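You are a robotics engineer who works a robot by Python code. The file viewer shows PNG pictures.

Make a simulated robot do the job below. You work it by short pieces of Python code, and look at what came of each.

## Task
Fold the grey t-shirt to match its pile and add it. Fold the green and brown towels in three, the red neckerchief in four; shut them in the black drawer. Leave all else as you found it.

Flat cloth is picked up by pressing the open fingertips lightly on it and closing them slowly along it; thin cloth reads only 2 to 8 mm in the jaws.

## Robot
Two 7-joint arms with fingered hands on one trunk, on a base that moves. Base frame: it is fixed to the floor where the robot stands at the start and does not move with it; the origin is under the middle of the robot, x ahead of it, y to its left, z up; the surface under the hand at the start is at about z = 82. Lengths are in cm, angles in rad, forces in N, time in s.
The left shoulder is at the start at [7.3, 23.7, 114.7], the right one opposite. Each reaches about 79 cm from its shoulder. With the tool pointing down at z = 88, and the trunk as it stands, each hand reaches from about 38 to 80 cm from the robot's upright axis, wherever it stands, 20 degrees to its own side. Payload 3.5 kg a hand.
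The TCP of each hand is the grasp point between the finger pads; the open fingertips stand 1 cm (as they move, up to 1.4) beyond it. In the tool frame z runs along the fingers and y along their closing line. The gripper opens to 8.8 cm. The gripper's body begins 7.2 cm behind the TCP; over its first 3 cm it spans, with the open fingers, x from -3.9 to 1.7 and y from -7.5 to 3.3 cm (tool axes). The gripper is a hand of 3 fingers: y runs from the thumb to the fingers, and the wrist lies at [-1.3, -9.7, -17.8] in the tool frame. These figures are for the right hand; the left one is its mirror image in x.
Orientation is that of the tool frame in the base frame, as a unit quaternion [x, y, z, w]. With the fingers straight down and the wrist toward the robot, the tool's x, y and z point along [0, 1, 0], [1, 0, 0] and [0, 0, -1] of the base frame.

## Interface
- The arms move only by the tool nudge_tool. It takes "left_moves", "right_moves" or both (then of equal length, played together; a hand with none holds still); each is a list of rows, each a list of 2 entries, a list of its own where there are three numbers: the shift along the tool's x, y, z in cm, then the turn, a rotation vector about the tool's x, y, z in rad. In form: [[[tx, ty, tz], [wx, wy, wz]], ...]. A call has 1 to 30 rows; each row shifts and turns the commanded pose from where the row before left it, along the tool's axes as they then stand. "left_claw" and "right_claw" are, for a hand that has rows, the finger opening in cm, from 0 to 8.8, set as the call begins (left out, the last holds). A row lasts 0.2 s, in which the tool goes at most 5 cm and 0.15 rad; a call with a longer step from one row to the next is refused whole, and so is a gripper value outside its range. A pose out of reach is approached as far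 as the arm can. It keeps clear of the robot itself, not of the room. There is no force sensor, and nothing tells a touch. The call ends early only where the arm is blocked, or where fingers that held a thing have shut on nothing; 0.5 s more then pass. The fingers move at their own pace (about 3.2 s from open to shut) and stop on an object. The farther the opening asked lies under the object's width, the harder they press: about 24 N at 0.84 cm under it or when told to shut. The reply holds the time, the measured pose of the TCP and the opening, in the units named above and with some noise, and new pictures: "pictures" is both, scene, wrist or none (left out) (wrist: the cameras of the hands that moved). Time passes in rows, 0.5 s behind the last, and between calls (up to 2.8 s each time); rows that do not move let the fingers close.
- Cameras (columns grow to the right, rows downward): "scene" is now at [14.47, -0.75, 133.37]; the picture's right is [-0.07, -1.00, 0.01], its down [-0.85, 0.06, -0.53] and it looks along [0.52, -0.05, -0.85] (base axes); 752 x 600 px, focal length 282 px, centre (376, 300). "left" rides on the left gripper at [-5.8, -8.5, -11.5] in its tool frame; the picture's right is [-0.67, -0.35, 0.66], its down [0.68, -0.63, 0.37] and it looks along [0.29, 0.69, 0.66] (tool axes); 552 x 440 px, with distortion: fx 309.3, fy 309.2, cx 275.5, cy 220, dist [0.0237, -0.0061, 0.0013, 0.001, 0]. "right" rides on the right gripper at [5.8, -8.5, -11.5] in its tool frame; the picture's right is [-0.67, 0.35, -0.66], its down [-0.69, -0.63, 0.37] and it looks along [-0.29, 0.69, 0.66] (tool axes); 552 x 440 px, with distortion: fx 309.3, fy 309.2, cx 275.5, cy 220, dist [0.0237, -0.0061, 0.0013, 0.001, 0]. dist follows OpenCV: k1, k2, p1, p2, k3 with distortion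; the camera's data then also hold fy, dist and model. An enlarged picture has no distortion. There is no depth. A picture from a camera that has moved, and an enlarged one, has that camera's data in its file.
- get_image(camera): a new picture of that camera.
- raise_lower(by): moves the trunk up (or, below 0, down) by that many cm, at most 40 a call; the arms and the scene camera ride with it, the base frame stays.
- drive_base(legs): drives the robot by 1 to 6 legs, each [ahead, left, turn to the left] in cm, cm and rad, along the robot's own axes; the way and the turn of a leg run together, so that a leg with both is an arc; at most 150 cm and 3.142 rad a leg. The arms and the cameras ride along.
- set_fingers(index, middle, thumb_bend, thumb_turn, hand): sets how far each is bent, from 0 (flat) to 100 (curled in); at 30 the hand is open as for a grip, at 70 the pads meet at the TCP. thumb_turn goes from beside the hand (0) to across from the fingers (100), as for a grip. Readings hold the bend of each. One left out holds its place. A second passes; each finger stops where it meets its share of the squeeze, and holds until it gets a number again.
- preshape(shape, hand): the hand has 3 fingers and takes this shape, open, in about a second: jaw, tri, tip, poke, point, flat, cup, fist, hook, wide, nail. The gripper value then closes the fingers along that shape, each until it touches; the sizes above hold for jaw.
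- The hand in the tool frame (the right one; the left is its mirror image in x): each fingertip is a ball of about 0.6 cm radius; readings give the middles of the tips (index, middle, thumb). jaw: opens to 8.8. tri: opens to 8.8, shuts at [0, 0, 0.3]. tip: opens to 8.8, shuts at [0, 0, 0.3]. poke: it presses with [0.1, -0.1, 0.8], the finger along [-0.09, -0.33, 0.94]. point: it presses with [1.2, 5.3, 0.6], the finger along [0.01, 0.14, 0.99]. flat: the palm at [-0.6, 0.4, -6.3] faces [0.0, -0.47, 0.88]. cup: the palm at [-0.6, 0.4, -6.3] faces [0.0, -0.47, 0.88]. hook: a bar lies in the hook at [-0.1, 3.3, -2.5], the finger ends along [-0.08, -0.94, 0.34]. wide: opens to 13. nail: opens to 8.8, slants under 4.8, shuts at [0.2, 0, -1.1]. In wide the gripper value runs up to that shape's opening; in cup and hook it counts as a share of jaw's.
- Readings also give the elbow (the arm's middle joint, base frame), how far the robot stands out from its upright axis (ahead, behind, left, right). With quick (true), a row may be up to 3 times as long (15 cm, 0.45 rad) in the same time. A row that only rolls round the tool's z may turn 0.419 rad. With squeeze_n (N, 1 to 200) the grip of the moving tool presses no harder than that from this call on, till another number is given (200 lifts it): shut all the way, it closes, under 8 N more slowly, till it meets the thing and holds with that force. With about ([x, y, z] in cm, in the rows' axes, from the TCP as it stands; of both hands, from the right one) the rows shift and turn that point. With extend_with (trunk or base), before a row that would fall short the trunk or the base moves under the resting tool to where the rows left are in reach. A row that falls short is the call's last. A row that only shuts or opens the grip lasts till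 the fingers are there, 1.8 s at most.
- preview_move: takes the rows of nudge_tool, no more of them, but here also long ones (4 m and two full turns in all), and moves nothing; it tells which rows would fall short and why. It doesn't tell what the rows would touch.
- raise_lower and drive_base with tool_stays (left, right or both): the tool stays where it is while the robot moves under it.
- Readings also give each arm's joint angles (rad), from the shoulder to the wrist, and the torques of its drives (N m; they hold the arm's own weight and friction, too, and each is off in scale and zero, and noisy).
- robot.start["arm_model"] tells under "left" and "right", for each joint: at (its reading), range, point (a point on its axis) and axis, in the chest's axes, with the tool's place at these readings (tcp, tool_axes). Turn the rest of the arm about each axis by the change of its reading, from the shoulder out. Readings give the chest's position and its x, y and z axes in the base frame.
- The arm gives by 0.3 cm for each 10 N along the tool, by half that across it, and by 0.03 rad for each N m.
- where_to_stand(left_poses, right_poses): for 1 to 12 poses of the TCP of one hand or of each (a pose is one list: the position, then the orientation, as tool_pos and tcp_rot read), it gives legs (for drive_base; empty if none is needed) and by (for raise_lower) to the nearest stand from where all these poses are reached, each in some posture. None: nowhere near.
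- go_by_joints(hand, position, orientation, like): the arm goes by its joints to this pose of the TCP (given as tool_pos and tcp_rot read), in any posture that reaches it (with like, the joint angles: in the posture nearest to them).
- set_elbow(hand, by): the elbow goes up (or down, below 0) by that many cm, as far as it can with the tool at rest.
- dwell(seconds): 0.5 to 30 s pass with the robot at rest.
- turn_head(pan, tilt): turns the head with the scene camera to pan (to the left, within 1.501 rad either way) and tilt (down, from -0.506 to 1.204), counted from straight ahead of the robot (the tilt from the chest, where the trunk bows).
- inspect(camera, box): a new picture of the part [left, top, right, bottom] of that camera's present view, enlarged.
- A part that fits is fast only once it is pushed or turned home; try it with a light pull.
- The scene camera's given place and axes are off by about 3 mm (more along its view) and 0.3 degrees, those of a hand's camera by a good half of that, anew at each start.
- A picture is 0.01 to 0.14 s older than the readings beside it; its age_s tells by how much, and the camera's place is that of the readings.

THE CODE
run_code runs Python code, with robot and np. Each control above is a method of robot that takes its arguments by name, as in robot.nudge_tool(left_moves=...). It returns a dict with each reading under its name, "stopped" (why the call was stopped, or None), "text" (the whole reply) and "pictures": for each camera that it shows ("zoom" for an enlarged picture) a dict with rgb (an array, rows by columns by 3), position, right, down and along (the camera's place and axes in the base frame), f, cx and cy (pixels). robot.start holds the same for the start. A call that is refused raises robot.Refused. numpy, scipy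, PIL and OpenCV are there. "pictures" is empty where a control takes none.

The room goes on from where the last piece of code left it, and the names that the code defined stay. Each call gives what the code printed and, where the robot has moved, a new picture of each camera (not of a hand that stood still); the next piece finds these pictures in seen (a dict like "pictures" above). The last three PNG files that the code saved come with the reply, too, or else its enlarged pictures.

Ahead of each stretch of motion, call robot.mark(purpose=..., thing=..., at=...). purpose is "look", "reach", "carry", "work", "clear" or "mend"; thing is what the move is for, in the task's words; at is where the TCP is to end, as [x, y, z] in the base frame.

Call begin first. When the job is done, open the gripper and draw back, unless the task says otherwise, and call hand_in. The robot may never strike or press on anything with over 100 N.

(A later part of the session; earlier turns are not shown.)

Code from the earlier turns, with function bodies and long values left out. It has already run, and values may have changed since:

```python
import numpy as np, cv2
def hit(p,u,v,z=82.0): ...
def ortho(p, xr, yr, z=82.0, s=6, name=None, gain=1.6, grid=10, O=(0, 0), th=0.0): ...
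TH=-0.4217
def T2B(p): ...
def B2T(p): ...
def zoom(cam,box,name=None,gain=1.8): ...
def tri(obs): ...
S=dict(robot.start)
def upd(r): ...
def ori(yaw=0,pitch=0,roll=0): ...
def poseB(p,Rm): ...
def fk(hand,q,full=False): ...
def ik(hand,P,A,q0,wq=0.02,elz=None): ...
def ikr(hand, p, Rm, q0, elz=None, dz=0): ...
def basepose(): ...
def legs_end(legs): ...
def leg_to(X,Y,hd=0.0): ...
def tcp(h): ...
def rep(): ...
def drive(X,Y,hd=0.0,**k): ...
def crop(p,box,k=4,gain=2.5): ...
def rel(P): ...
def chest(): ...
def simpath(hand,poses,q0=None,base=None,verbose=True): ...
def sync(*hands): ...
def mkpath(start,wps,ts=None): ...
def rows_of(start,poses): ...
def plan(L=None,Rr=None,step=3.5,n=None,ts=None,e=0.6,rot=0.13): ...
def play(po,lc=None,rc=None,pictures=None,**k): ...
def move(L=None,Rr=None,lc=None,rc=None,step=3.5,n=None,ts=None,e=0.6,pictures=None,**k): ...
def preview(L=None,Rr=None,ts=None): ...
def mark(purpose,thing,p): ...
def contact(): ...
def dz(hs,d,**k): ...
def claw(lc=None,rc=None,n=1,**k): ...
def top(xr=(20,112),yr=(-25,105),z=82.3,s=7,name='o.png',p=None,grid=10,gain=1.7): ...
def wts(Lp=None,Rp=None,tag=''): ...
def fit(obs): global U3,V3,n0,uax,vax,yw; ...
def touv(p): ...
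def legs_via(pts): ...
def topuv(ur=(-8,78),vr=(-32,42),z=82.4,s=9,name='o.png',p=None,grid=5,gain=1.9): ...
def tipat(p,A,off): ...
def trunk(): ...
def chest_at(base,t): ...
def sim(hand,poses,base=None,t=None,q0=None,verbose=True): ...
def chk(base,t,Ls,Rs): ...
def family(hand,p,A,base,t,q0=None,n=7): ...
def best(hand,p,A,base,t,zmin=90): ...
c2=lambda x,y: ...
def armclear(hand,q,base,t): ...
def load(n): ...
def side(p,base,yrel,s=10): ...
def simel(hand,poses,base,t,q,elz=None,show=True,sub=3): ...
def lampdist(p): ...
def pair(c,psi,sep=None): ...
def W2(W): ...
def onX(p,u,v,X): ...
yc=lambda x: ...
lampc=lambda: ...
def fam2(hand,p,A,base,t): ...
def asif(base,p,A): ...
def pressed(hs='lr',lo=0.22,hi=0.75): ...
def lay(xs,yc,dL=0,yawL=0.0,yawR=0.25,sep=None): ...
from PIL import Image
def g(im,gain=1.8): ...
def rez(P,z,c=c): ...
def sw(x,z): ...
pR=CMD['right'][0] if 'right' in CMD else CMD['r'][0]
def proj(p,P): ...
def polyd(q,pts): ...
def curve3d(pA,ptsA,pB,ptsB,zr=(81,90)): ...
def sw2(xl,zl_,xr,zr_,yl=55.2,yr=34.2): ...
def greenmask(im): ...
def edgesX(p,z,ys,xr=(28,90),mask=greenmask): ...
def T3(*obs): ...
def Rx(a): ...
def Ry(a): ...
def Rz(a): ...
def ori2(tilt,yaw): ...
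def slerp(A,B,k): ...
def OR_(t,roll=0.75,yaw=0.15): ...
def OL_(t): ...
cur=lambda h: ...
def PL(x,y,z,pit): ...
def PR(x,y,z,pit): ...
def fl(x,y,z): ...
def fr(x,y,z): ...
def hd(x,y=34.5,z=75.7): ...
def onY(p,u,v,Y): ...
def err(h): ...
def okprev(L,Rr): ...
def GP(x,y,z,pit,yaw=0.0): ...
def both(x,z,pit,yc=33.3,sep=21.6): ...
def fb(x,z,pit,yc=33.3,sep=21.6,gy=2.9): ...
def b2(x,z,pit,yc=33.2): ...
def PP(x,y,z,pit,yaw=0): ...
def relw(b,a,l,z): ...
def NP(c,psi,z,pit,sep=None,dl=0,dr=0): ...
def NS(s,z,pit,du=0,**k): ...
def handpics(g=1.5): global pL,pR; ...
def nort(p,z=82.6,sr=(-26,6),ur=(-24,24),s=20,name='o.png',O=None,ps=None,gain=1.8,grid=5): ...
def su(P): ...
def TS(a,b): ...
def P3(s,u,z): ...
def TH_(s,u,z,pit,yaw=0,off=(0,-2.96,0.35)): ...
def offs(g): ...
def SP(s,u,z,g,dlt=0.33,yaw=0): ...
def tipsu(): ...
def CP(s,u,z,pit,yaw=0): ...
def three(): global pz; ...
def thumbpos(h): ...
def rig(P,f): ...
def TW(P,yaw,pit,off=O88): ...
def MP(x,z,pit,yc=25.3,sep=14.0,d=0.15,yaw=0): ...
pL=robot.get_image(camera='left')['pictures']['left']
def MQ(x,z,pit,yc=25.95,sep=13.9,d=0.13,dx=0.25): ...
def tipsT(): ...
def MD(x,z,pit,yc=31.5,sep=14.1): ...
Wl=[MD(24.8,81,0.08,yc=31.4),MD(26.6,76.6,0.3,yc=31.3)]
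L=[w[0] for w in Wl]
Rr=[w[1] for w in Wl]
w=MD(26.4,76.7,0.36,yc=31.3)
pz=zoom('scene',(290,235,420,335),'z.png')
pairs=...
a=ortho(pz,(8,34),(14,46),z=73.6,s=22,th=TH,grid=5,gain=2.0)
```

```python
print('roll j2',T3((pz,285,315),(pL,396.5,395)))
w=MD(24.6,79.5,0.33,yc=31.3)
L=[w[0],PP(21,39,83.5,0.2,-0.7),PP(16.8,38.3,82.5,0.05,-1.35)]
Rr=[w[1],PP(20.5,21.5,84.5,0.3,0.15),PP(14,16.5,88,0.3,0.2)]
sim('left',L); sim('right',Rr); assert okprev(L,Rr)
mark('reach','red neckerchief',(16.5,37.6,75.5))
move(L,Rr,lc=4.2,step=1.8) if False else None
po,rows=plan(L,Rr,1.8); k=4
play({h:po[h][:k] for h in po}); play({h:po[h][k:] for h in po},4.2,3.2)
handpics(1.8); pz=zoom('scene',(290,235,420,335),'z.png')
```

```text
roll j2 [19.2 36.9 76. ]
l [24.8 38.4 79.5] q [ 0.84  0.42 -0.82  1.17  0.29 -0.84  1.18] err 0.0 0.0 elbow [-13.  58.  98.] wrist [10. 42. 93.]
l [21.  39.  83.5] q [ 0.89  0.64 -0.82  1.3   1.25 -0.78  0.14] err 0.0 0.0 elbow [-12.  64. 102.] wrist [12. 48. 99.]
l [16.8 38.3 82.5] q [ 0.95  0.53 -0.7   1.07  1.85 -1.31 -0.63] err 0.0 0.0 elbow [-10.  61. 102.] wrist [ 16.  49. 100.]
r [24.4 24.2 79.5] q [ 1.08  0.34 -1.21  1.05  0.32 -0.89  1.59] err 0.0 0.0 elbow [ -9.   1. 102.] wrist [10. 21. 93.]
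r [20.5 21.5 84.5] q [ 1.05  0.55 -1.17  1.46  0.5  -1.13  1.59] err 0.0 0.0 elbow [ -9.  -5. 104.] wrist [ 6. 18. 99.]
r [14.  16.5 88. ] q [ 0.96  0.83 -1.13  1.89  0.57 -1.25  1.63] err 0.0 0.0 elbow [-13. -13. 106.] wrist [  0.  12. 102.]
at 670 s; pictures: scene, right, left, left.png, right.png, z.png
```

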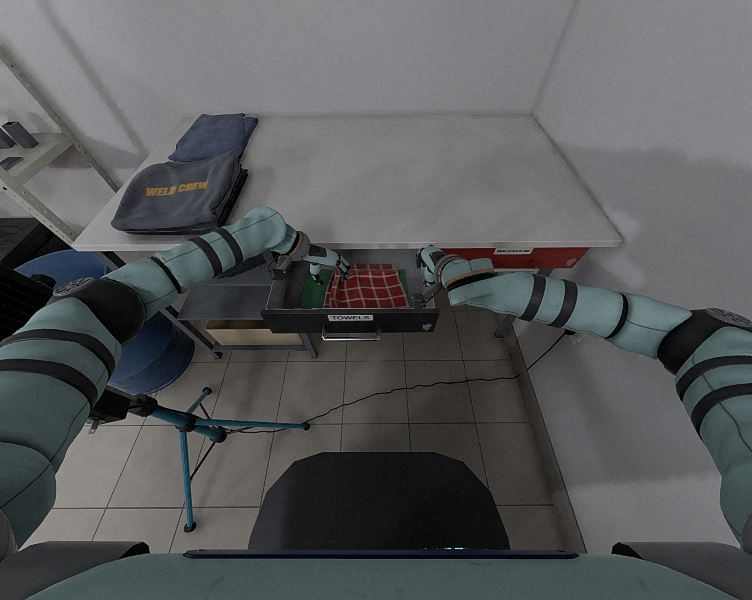

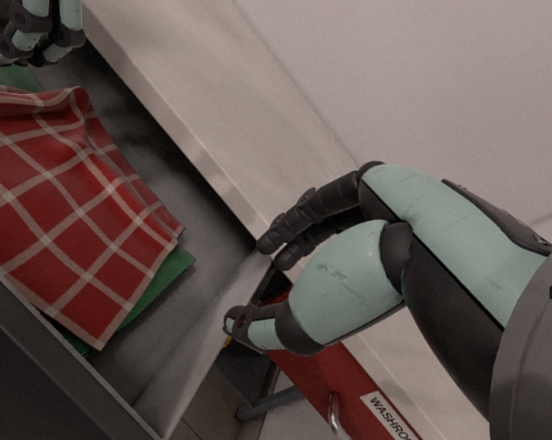

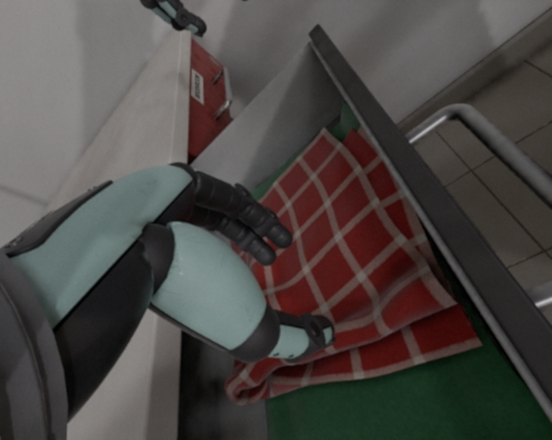

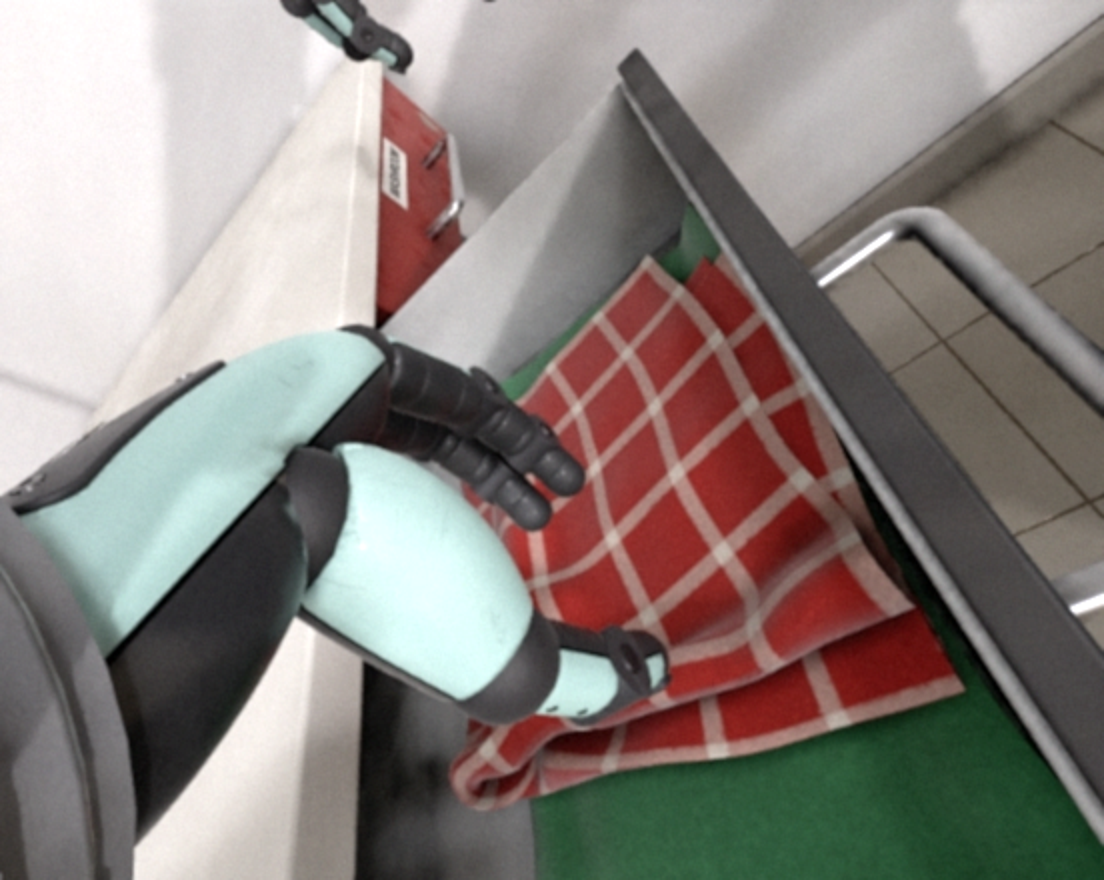

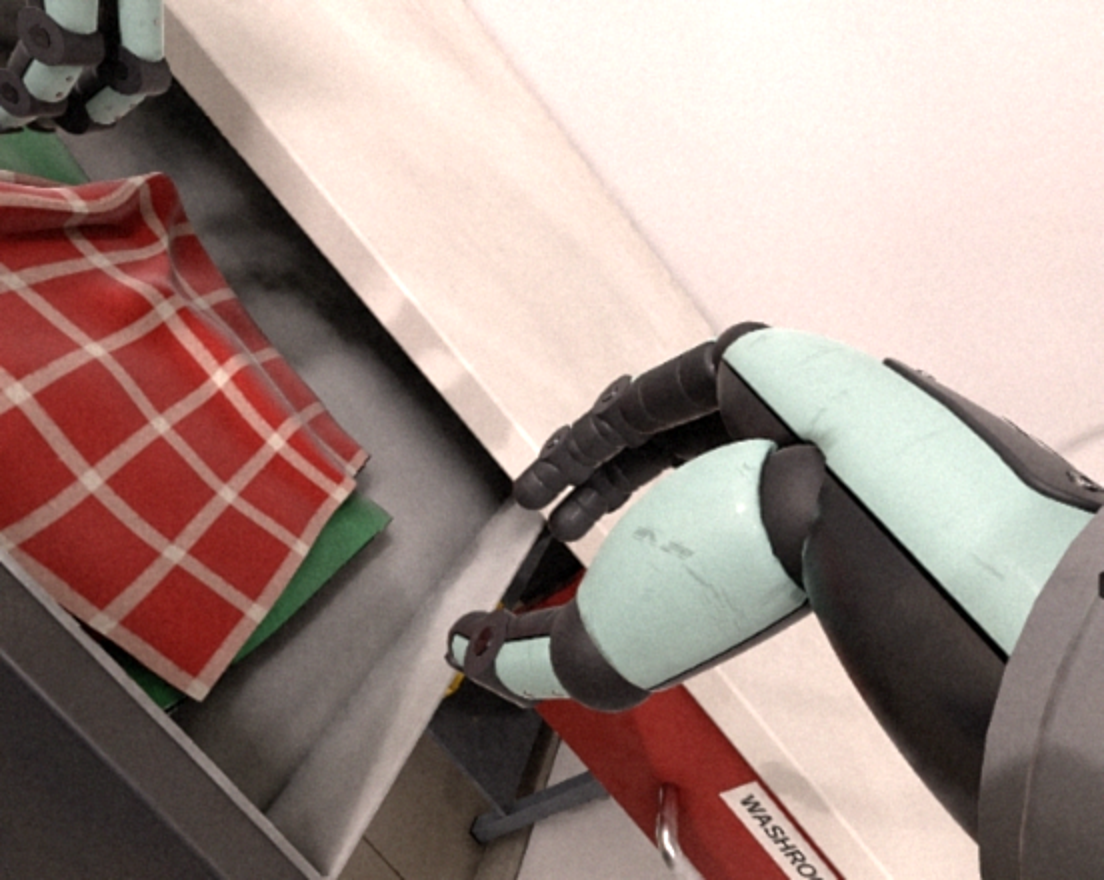

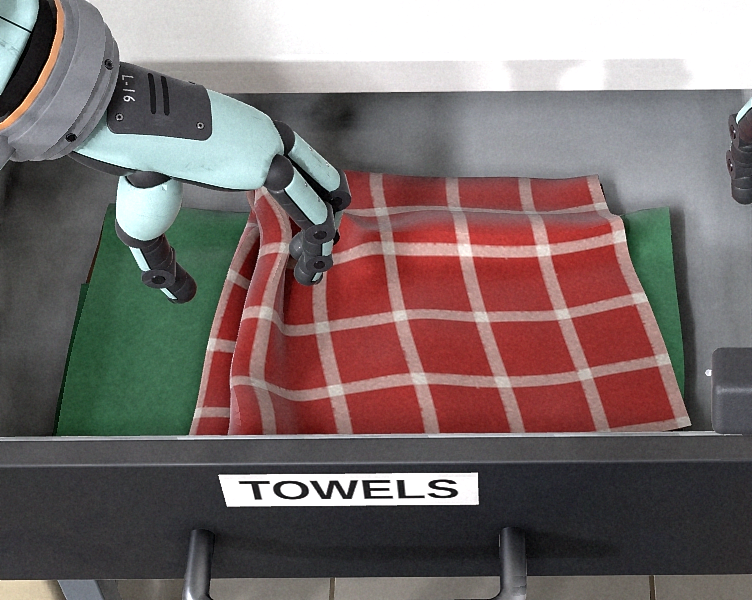

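```python
pairs={'roll k5 j1':((257,384),(753,625)),'k4 j1':((337,389),(722,553)),'k3 j1':((419,379),(677,470)),'k2 j1':((502,382),(655,405)),'k1 j1':((585,374),(627,352)),'corner':((691,427),(648,256)),'bot j a':((200,413),(838,718)),'bot j b':((214,345),(716,748)),'k4 j2':((322,329),(655,613))}
for k,(a,b) in pairs.items(): print(k,T3((pz,*a),(pL,b[0]/2,b[1]/2)))
print('roll j2',T3((pz,263,313),(pR,38,103)),'corner',T3((pL,324,128),(pR,101,350)),'crease R',T3((pz,598,176),(pR,184,229)))
for nm,uv in {'top L corner':(912,608),'bot L corner':(964,690),'crease L':(452,775),'inner R corner':(722,250),'k5 j0':(845,545)}.items():
    print(nm,[B2T(hit(pL,uv[0]/2,uv[1]/2,z)).round(1).tolist() for z in(73,74,75,76)])
zl=zoom('left',(300,90,500,370),'left.png',gain=2.0)
a=ortho(pz,(8,36),(14,46),z=73.8,s=22,th=TH,grid=5,gain=2.0); b=ortho(pL,(8,36),(14,46),z=73.8,s=22,th=TH,grid=5,gain=2.0); Image.fromarray(np.hstack([a,b])).save('o.png')
```

```text
roll k5 j1 [16.7 38.2 73.7]
k4 j1 [17.4 34.6 72.2]
k3 j1 [17.6 30.6 72.8]
k2 j1 [17.6 26.6 72.5]
k1 j1 [17.9 22.5 72.7]
corner [14.8 17.6 72.8]
bot j a [15.9 41.2 72.2]
bot j b [20.2 40.8 72.1]
k4 j2 [21.  35.5 72.2]
roll j2 [21.5 37.5 75.7] corner [14.8 18.3 73.5] crease R [28.7 21.7 74.8]
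top L corner [[12.2, 39.4, 73.0], [12.1, 39.8, 74.0], [11.9, 40.1, 75.0], [11.8, 40.4, 76.0]]
bot L corner [[12.1, 41.8, 73.0], [12.0, 42.0, 74.0], [11.8, 42.2, 75.0], [11.7, 42.4, 76.0]]
crease L [[32.8, 38.3, 73.0], [31.6, 38.7, 74.0], [30.5, 39.0, 75.0], [29.3, 39.4, 76.0]]
inner R corner [[11.5, 21.3, 73.0], [11.3, 22.5, 74.0], [11.2, 23.7, 75.0], [11.1, 24.9, 76.0]]
k5 j0 [[13.0, 36.9, 73.0], [12.8, 37.3, 74.0], [12.6, 37.8, 75.0], [12.4, 38.2, 76.0]]
at 670 s; pictures: left.png, o.png
```

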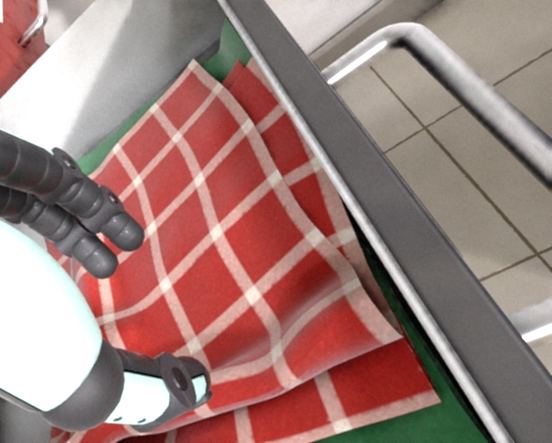

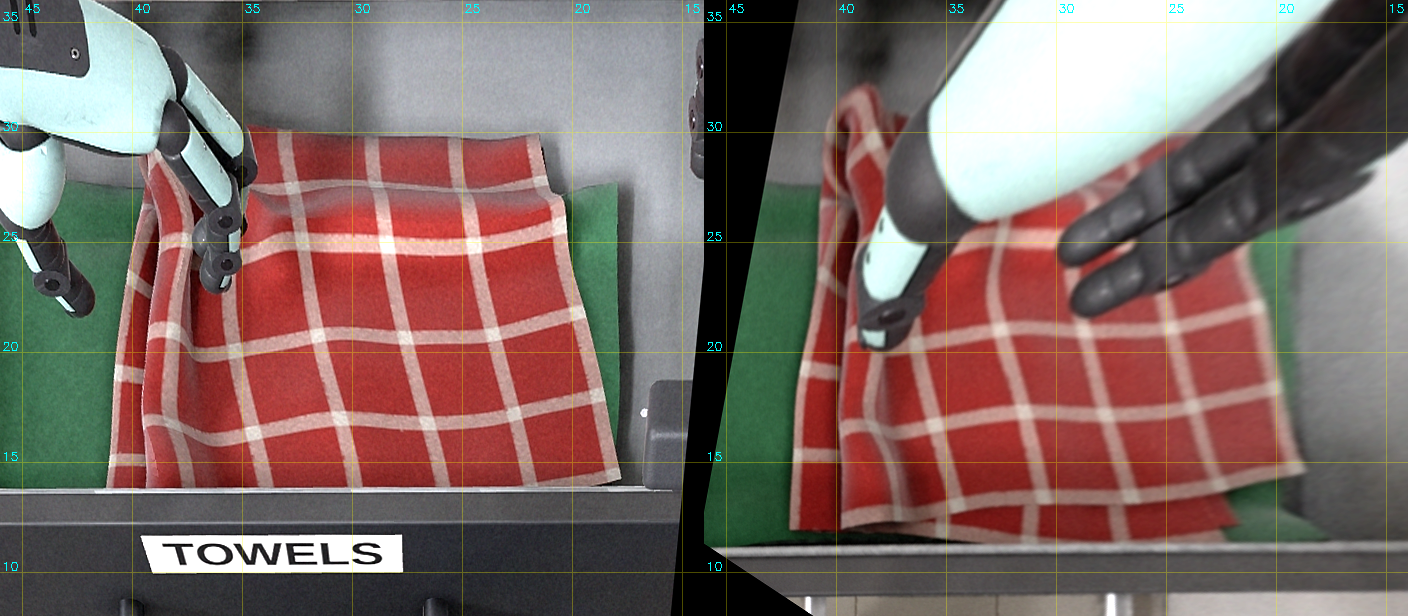

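```python
OF=(0.2,3.05,0.33)
def FP(x,y,z,pit=-0.33,yaw=-1.45): A=ori(yaw,pit); return (tipat([x,y,z],A,OF),A)
L=[FP(16.4,34.0,77.5,-0.22),FP(16.3,33.8,74.5),FP(16.3,34.3,73.6),FP(16.2,36,73.55),FP(15.9,38.3,73.55)]
sim('left',L); assert okprev(L,None)
mark('work','red neckerchief',L[-1][0])
move(L,None,lc=5.0,step=0.9)
tipsT(); handpics(1.8); pz=zoom('scene',(290,235,420,335),'z.png')
```

```text
l [15.9 36.9 78.5] q [ 1.21  0.5  -1.27  0.91  2.01 -1.16 -0.64] err 0.0 0.0 elbow [ -7.  57. 107.] wrist [16. 43. 98.]
l [15.8 36.5 75.8] q [ 1.23  0.38 -1.32  0.75  1.96 -1.18 -0.62] err 0.0 0.0 elbow [ -7.  53. 106.] wrist [17. 40. 96.]
l [15.8 37.  74.9] q [ 1.21  0.37 -1.32  0.72  1.96 -1.17 -0.66] err 0.0 0.0 elbow [ -7.  53. 106.] wrist [17. 41. 95.]
l [15.7 38.7 74.9] q [ 1.2   0.42 -1.32  0.76  1.96 -1.17 -0.67] err 0.0 0.0 elbow [ -7.  55. 106.] wrist [17. 42. 95.]
l [15.4 41.  74.9] q [ 1.18  0.48 -1.31  0.83  1.96 -1.17 -0.67] err 0.0 0.0 elbow [ -7.  57. 106.] wrist [16. 45. 95.]
left d [ 0.09 -0.02 -0.03] gap 4.99 [[15.33, 38.11, 73.57], [16.63, 38.29, 73.51], [15.05, 44.17, 75.58]] [[-0.47, 3.12, 0.25], [0.84, 3.12, 0.32], [-0.02, -3.25, 0.31]]
right d [ 0.07 -0.08 -0.03] gap 3.16 [[16.11, 17.35, 88.31], [16.41, 15.96, 88.33], [12.01, 16.02, 87.0]] [[0.5, 2.18, 0.33], [-0.92, 2.21, 0.31], [0.02, -2.29, 0.3]]
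at 676 s; pictures: scene, left, left.png, right.png, z.png
```

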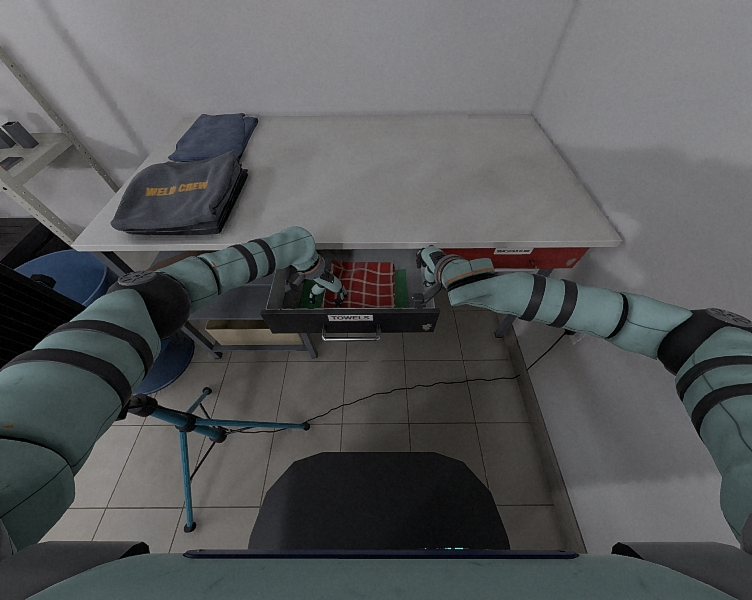

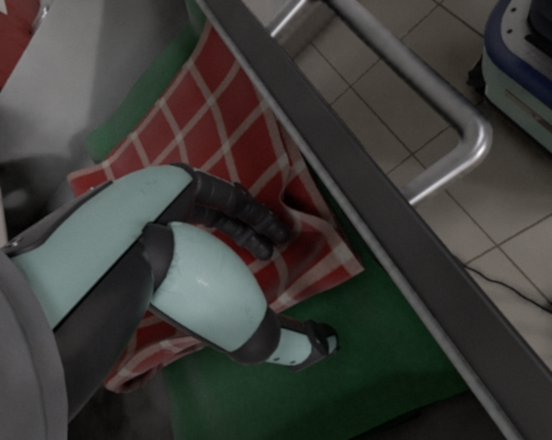

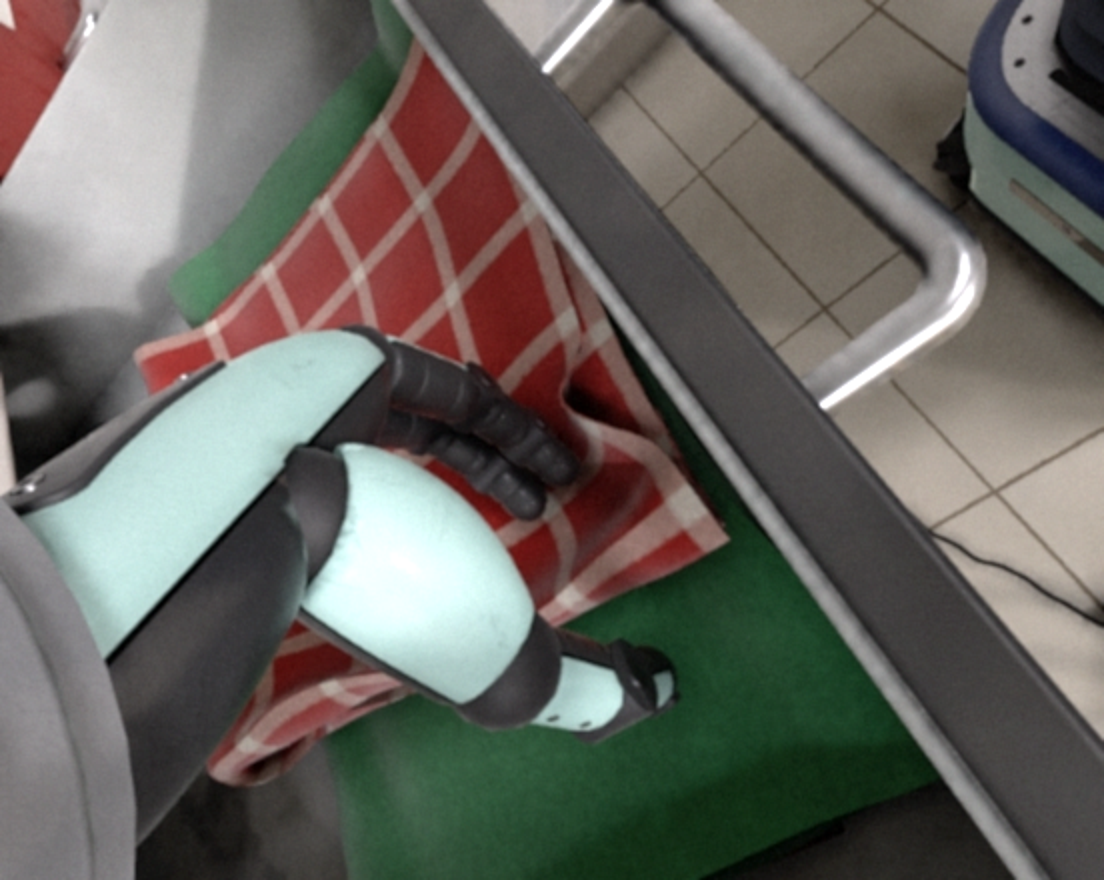

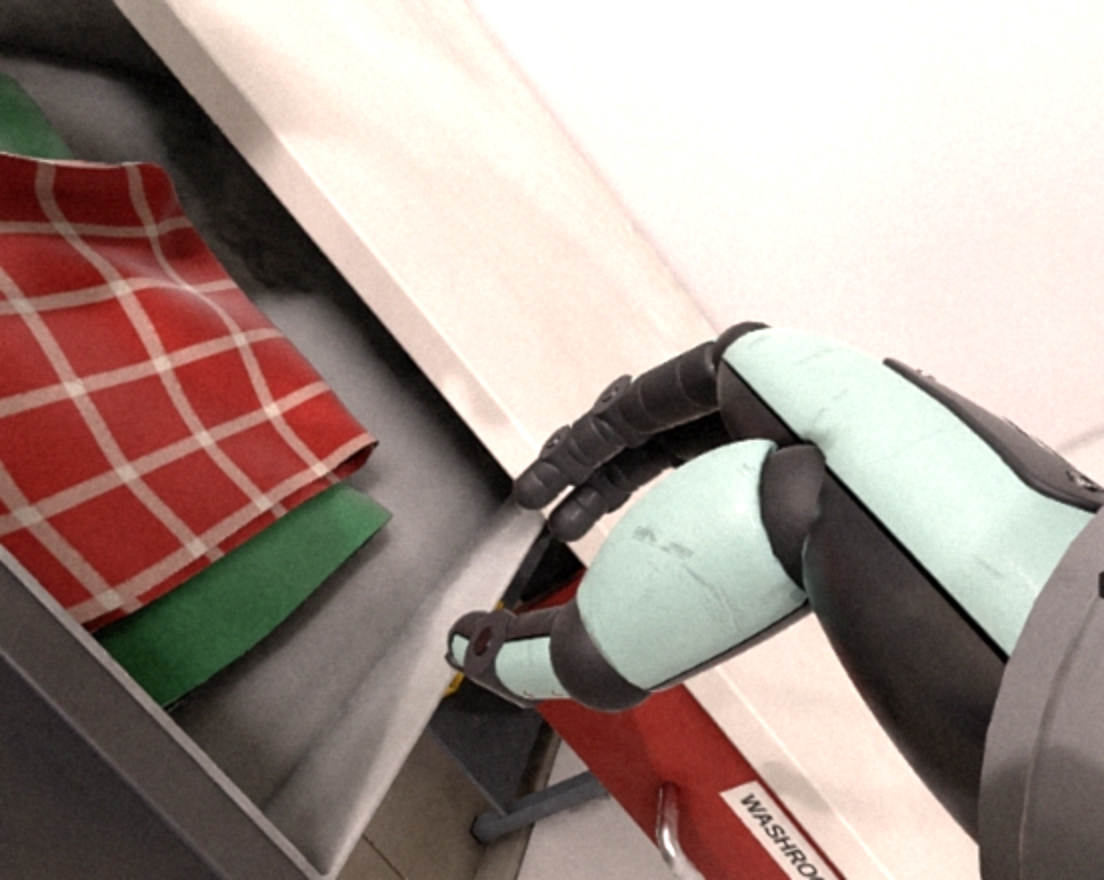

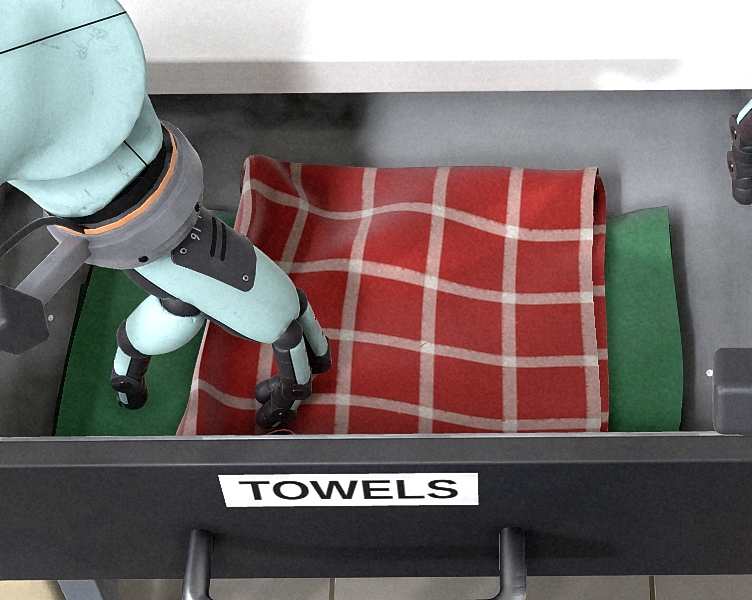

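```python
L=[FP(15.9,38.2,76.5),PP(16.8,40.5,84,-0.05,-1.35)]
mark('clear','red neckerchief',L[-1][0])
move(L,None,step=1.5)
handpics(1.8); pz=zoom('scene',(290,235,420,335),'z.png')
a=ortho(pz,(8,36),(14,50),z=73.5,s=18,th=TH,grid=5,gain=2.0); b=ortho(pL,(8,36),(14,50),z=73.5,s=18,th=TH,grid=5,gain=2.0); Image.fromarray(np.hstack([a,b])).save('o.png')
zl=zoom('left',(200,60,520,420),'left.png',gain=2.2)
```

```text
at 678 s; pictures: scene, left, z.png, o.png, left.png
```

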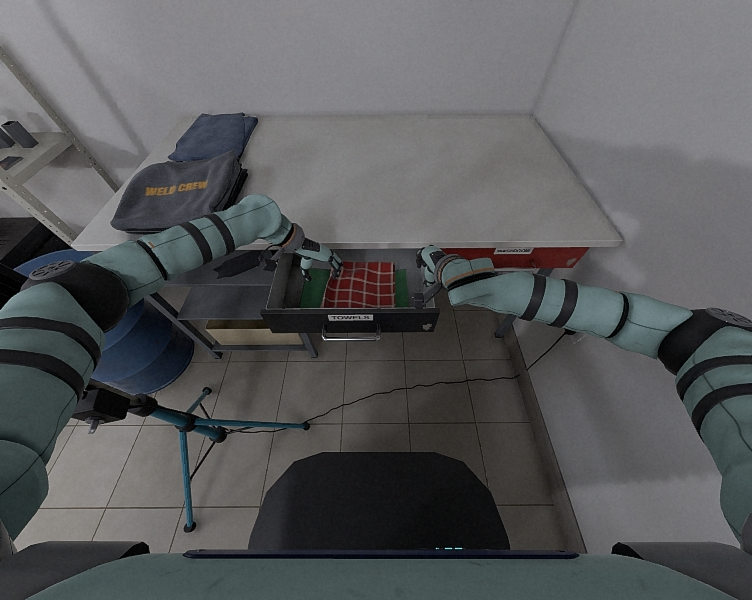

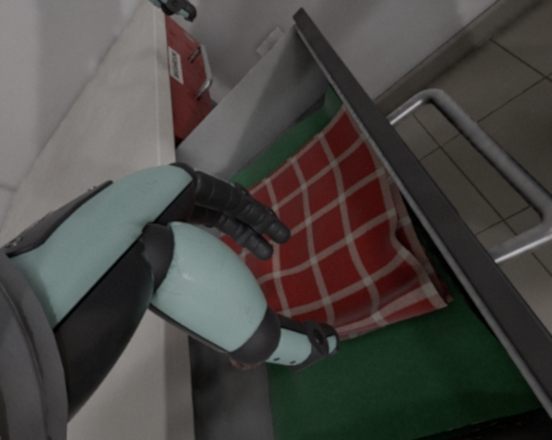

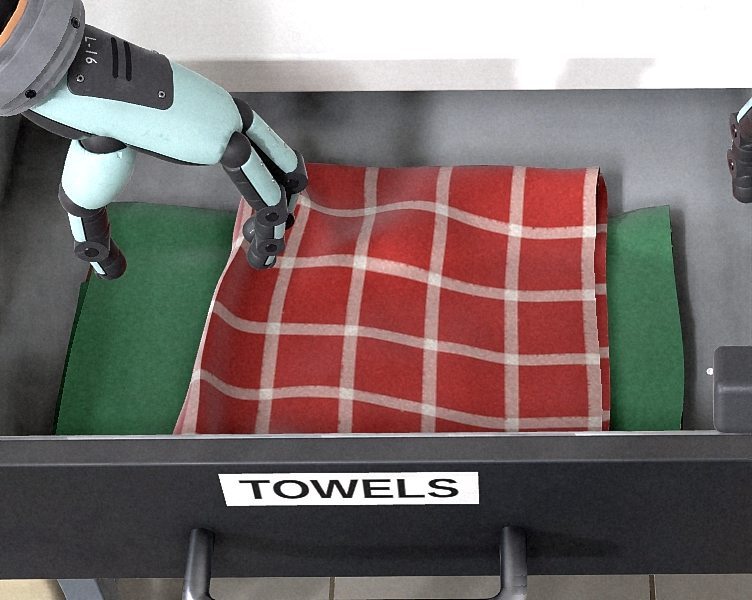

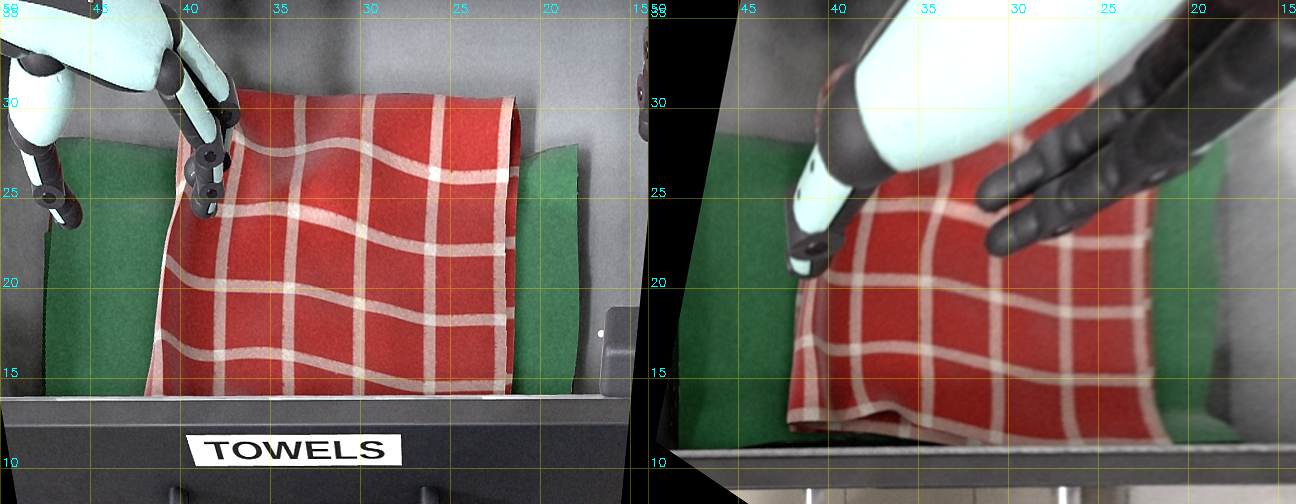

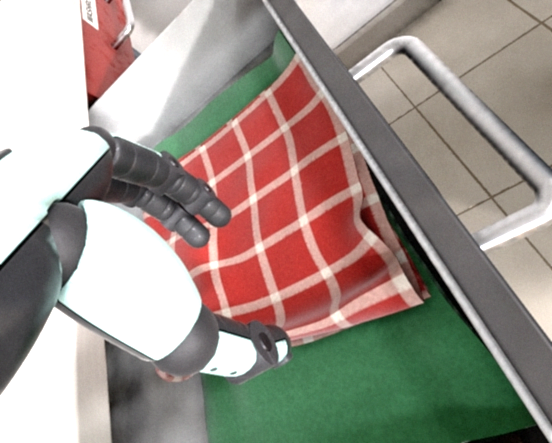

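```python
print('crease R top',T3((pz,597,168),(pR,187,219)),'k2 crest',T3((pz,445,167),(pR,137,166)))
print('crease L',[B2T(hit(pR,80,86,z)).round(1).tolist() for z in(74,75,76,77,78)])
Lw=[PP(13,44,91,0.08,-0.7),PP(6,47,98,0.2,-0.1)]
Rw=[PP(8,18,86,0.38,0.15),PP(3.5,20,81.2,0.5,0.1)]
ql=sim('left',Lw); qr=sim('right',Rw); print(okprev(Lw,Rw))
PU=[PP(3.5,20,74.2,0.5,0.1),PP(8,20,74,0.6,0.08),PP(18,20,73.7,0.85,0.04),PP(29.6,20,73.5,1.0,0),PP(30.6,20,73.5,1.0,0)]
sim('right',PU,t=trunk()-7,q0=qr);
```

```text
crease R top [26.6 22.  77.6] k2 crest [28.  29.5 76.1]
crease L [[32.1, 41.4, 74.0], [30.8, 40.5, 75.0], [29.4, 39.5, 76.0], [28.1, 38.5, 77.0], [26.7, 37.6, 78.0]]
l [13. 44. 91.] q [ 0.93  1.03 -0.91  1.8   1.37 -0.99  0.51] err 0.0 0.0 elbow [-15.  72. 109.] wrist [  5.  52. 108.]
l [ 6. 47. 98.] q [ 0.79  1.14 -0.72  2.34  1.07 -1.64  1.65] err 0.0 0.0 elbow [-19.  75. 110.] wrist [ -7.  50. 114.]
r [ 8. 18. 86.] q [ 0.78  0.76 -1.13  2.06  0.35 -1.48  1.8 ] err 0.0 0.0 elbow [-16. -13. 101.] wrist [-7. 14. 99.]
r [ 3.5 20.  81.2] q [ 0.62  0.64 -1.26  2.01 -0.02 -1.56  1.97] err 0.0 0.0 elbow [-20. -11.  96.] wrist [-13.  17.  92.]
True
r [ 3.5 20.  74.2] q [ 0.63  0.66 -1.22  2.12 -0.04 -1.64  1.95] err 0.0 0.0 elbow [-19. -11.  87.] wrist [-13.  17.  85.]
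r [ 8. 20. 74.] q [ 0.7   0.64 -1.23  1.97 -0.14 -1.55  2.01] err 0.0 0.0 elbow [-17. -10.  88.] wrist [-10.  17.  83.]
r [18.  20.  73.7] q [ 0.85  0.54 -1.28  1.55 -0.43 -1.39  2.26] err 0.0 0.0 elbow [-13.  -6.  89.] wrist [-2. 18. 78.]
r [29.6 20.  73.5] q [ 1.06  0.28 -1.35  0.83 -0.64 -1.19  2.61] err 0.0 0.0 elbow [-8.  3. 91.] wrist [ 9. 19. 75.]
r [30.6 20.  73.5] q [ 1.09  0.25 -1.37  0.74 -0.65 -1.16  2.64] err 0.0 0.0 elbow [-8.  4. 91.] wrist [10. 19. 75.]
at 678 s; pictures: scene
```

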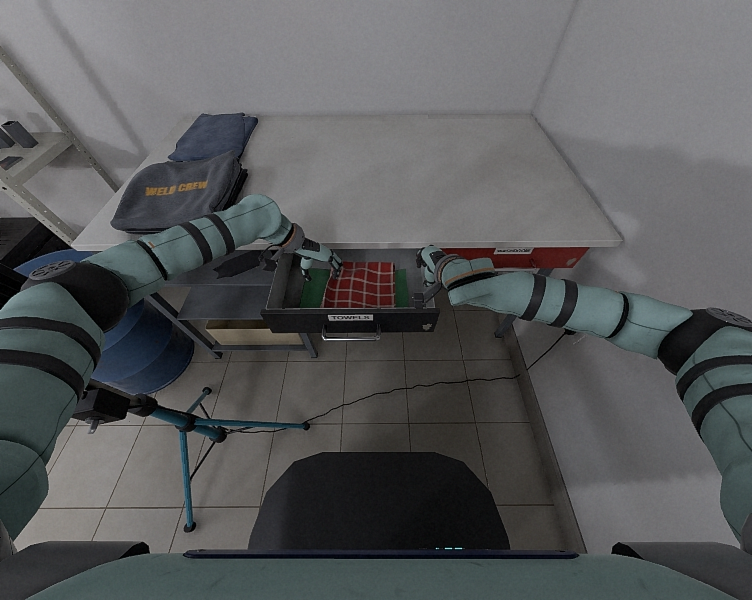

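```python
Lw=[PP(14,42,91,0.08,-0.8),PP(11,43,97,0.2,-0.35)]
ql=sim('left',Lw); assert okprev(Lw,Rw)
mark('reach','black drawer',(7,20,74))
move(Lw,Rw,rc=0.8,step=2.2)
pz=zoom('scene',(290,235,420,335),'z.png')
upd(robot.raise_lower(by=-7)); sync(); rep()
```

```text
l [14. 42. 91.] q [ 1.03  1.   -1.01  1.71  1.47 -0.93  0.36] err 0.0 0.0 elbow [-13.  71. 110.] wrist [  7.  51. 108.]
l [11. 43. 97.] q [ 0.91  1.05 -0.81  2.1   1.06 -1.31  1.25] err 0.0 0.0 elbow [-16.  73. 109.] wrist [ -1.  49. 113.]
t 682.6 base [-4.0386e+01  2.7236e+01 -3.0000e-03] stopped None trunk [-18.2, 27.2]
left [10.87 43.02 90.  ] y [ 0.92 -0.34  0.2 ] z [ 0.19 -0.07 -0.98] gap 4.99 elbow [-14.  74. 104.] q [1.005, 1.169, -0.827, 2.231, 1.066, -1.337, 1.363]
right [ 3.56 19.94 74.3 ] y [0.87 0.09 0.48] z [ 0.47  0.05 -0.88] gap 0.74 elbow [-36.   0.  80.] q [0.045, 0.155, -0.607, 2.091, -0.319, -1.058, 0.962]
at 683 s; pictures: scene, right, left, z.png
```

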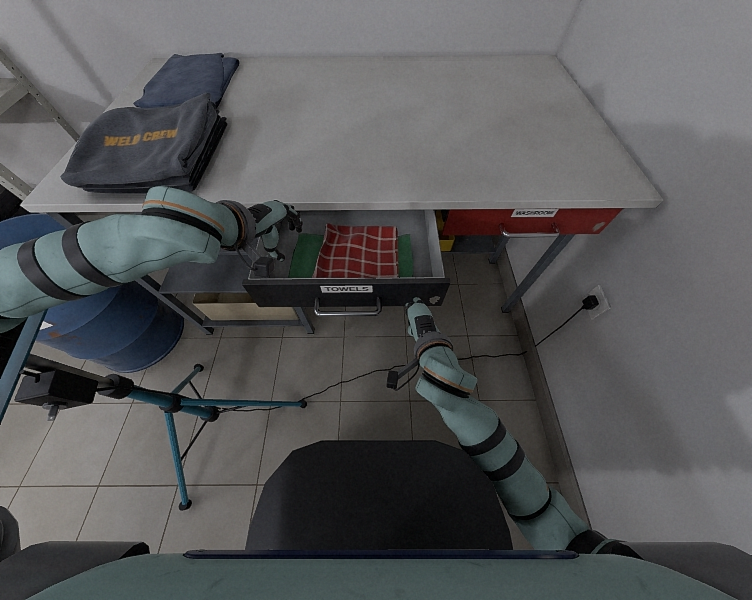

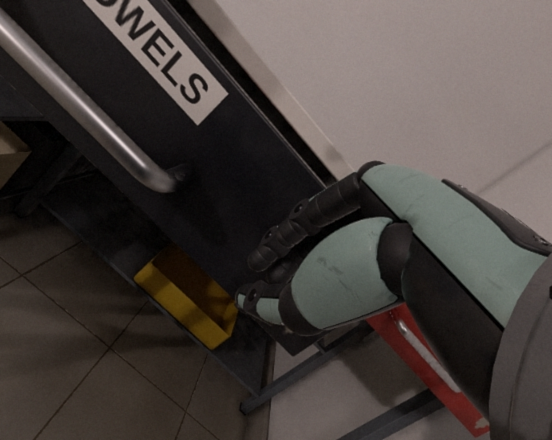

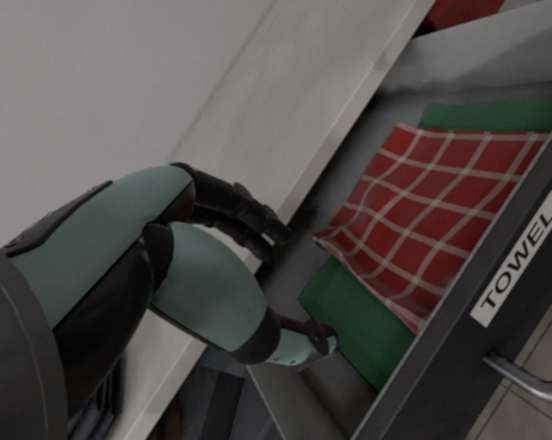

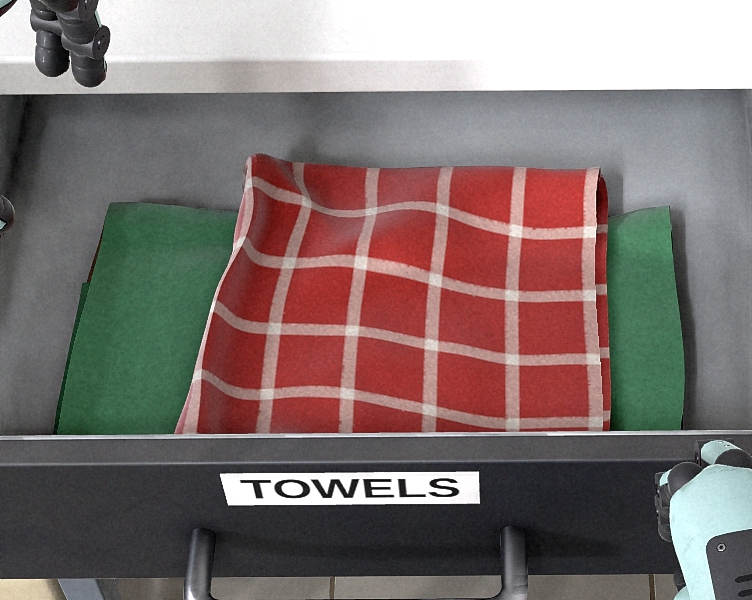

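```python
PU=[PP(8,20,74,0.6,0.08),PP(18,20,73.7,0.85,0.04),PP(29.2,20,73.5,1.0,0)]
sim('right',PU); assert okprev(None,PU+[PP(30.6,20,73.5,1.0,0)])
mark('work','black drawer',(30.4,20,73.5))
move(None,PU,step=1.3,e=0.8)
tipsT(); print(S['right_joint torques']); handpics(1.8); pz=zoom('scene',(250,180,560,290),'z.png')
```

```text
r [ 8. 20. 74.] q [ 0.13  0.15 -0.57  1.95 -0.47 -0.91  1.05] err 0.0 0.0 elbow [-33.   1.  79.] wrist [-10.  17.  83.]
r [18.  20.  73.7] q [ 0.39  0.15 -0.56  1.53 -1.01 -0.72  1.61] err 0.0 0.0 elbow [-25.   1.  80.] wrist [-2. 18. 78.]
r [29.2 20.  73.5] q [ 0.81  0.13 -0.67  0.85 -1.35 -0.84  2.36] err 0.0 0.0 elbow [-13.   4.  86.] wrist [ 9. 19. 75.]
left d [ 0.1   0.07 -0.11] gap 4.99 [[13.78, 41.51, 90.16], [14.2, 42.8, 90.2], [8.03, 44.14, 88.94]] [[-0.52, 3.17, 0.36], [0.84, 3.12, 0.32], [-0.02, -3.25, 0.31]]
right d [-0.04  0.03  0.03] gap 0.71 [[29.85, 20.54, 74.1], [29.89, 19.09, 74.17], [28.78, 20.01, 72.42]] [[0.51, 0.86, 0.28], [-0.94, 0.93, 0.28], [-0.01, -1.14, 0.28]]
[16.33, 0.68, 3.79, 3.89, -0.11, -0.33, -0.03]
at 689 s; pictures: scene, right, left.png, right.png, z.png
```

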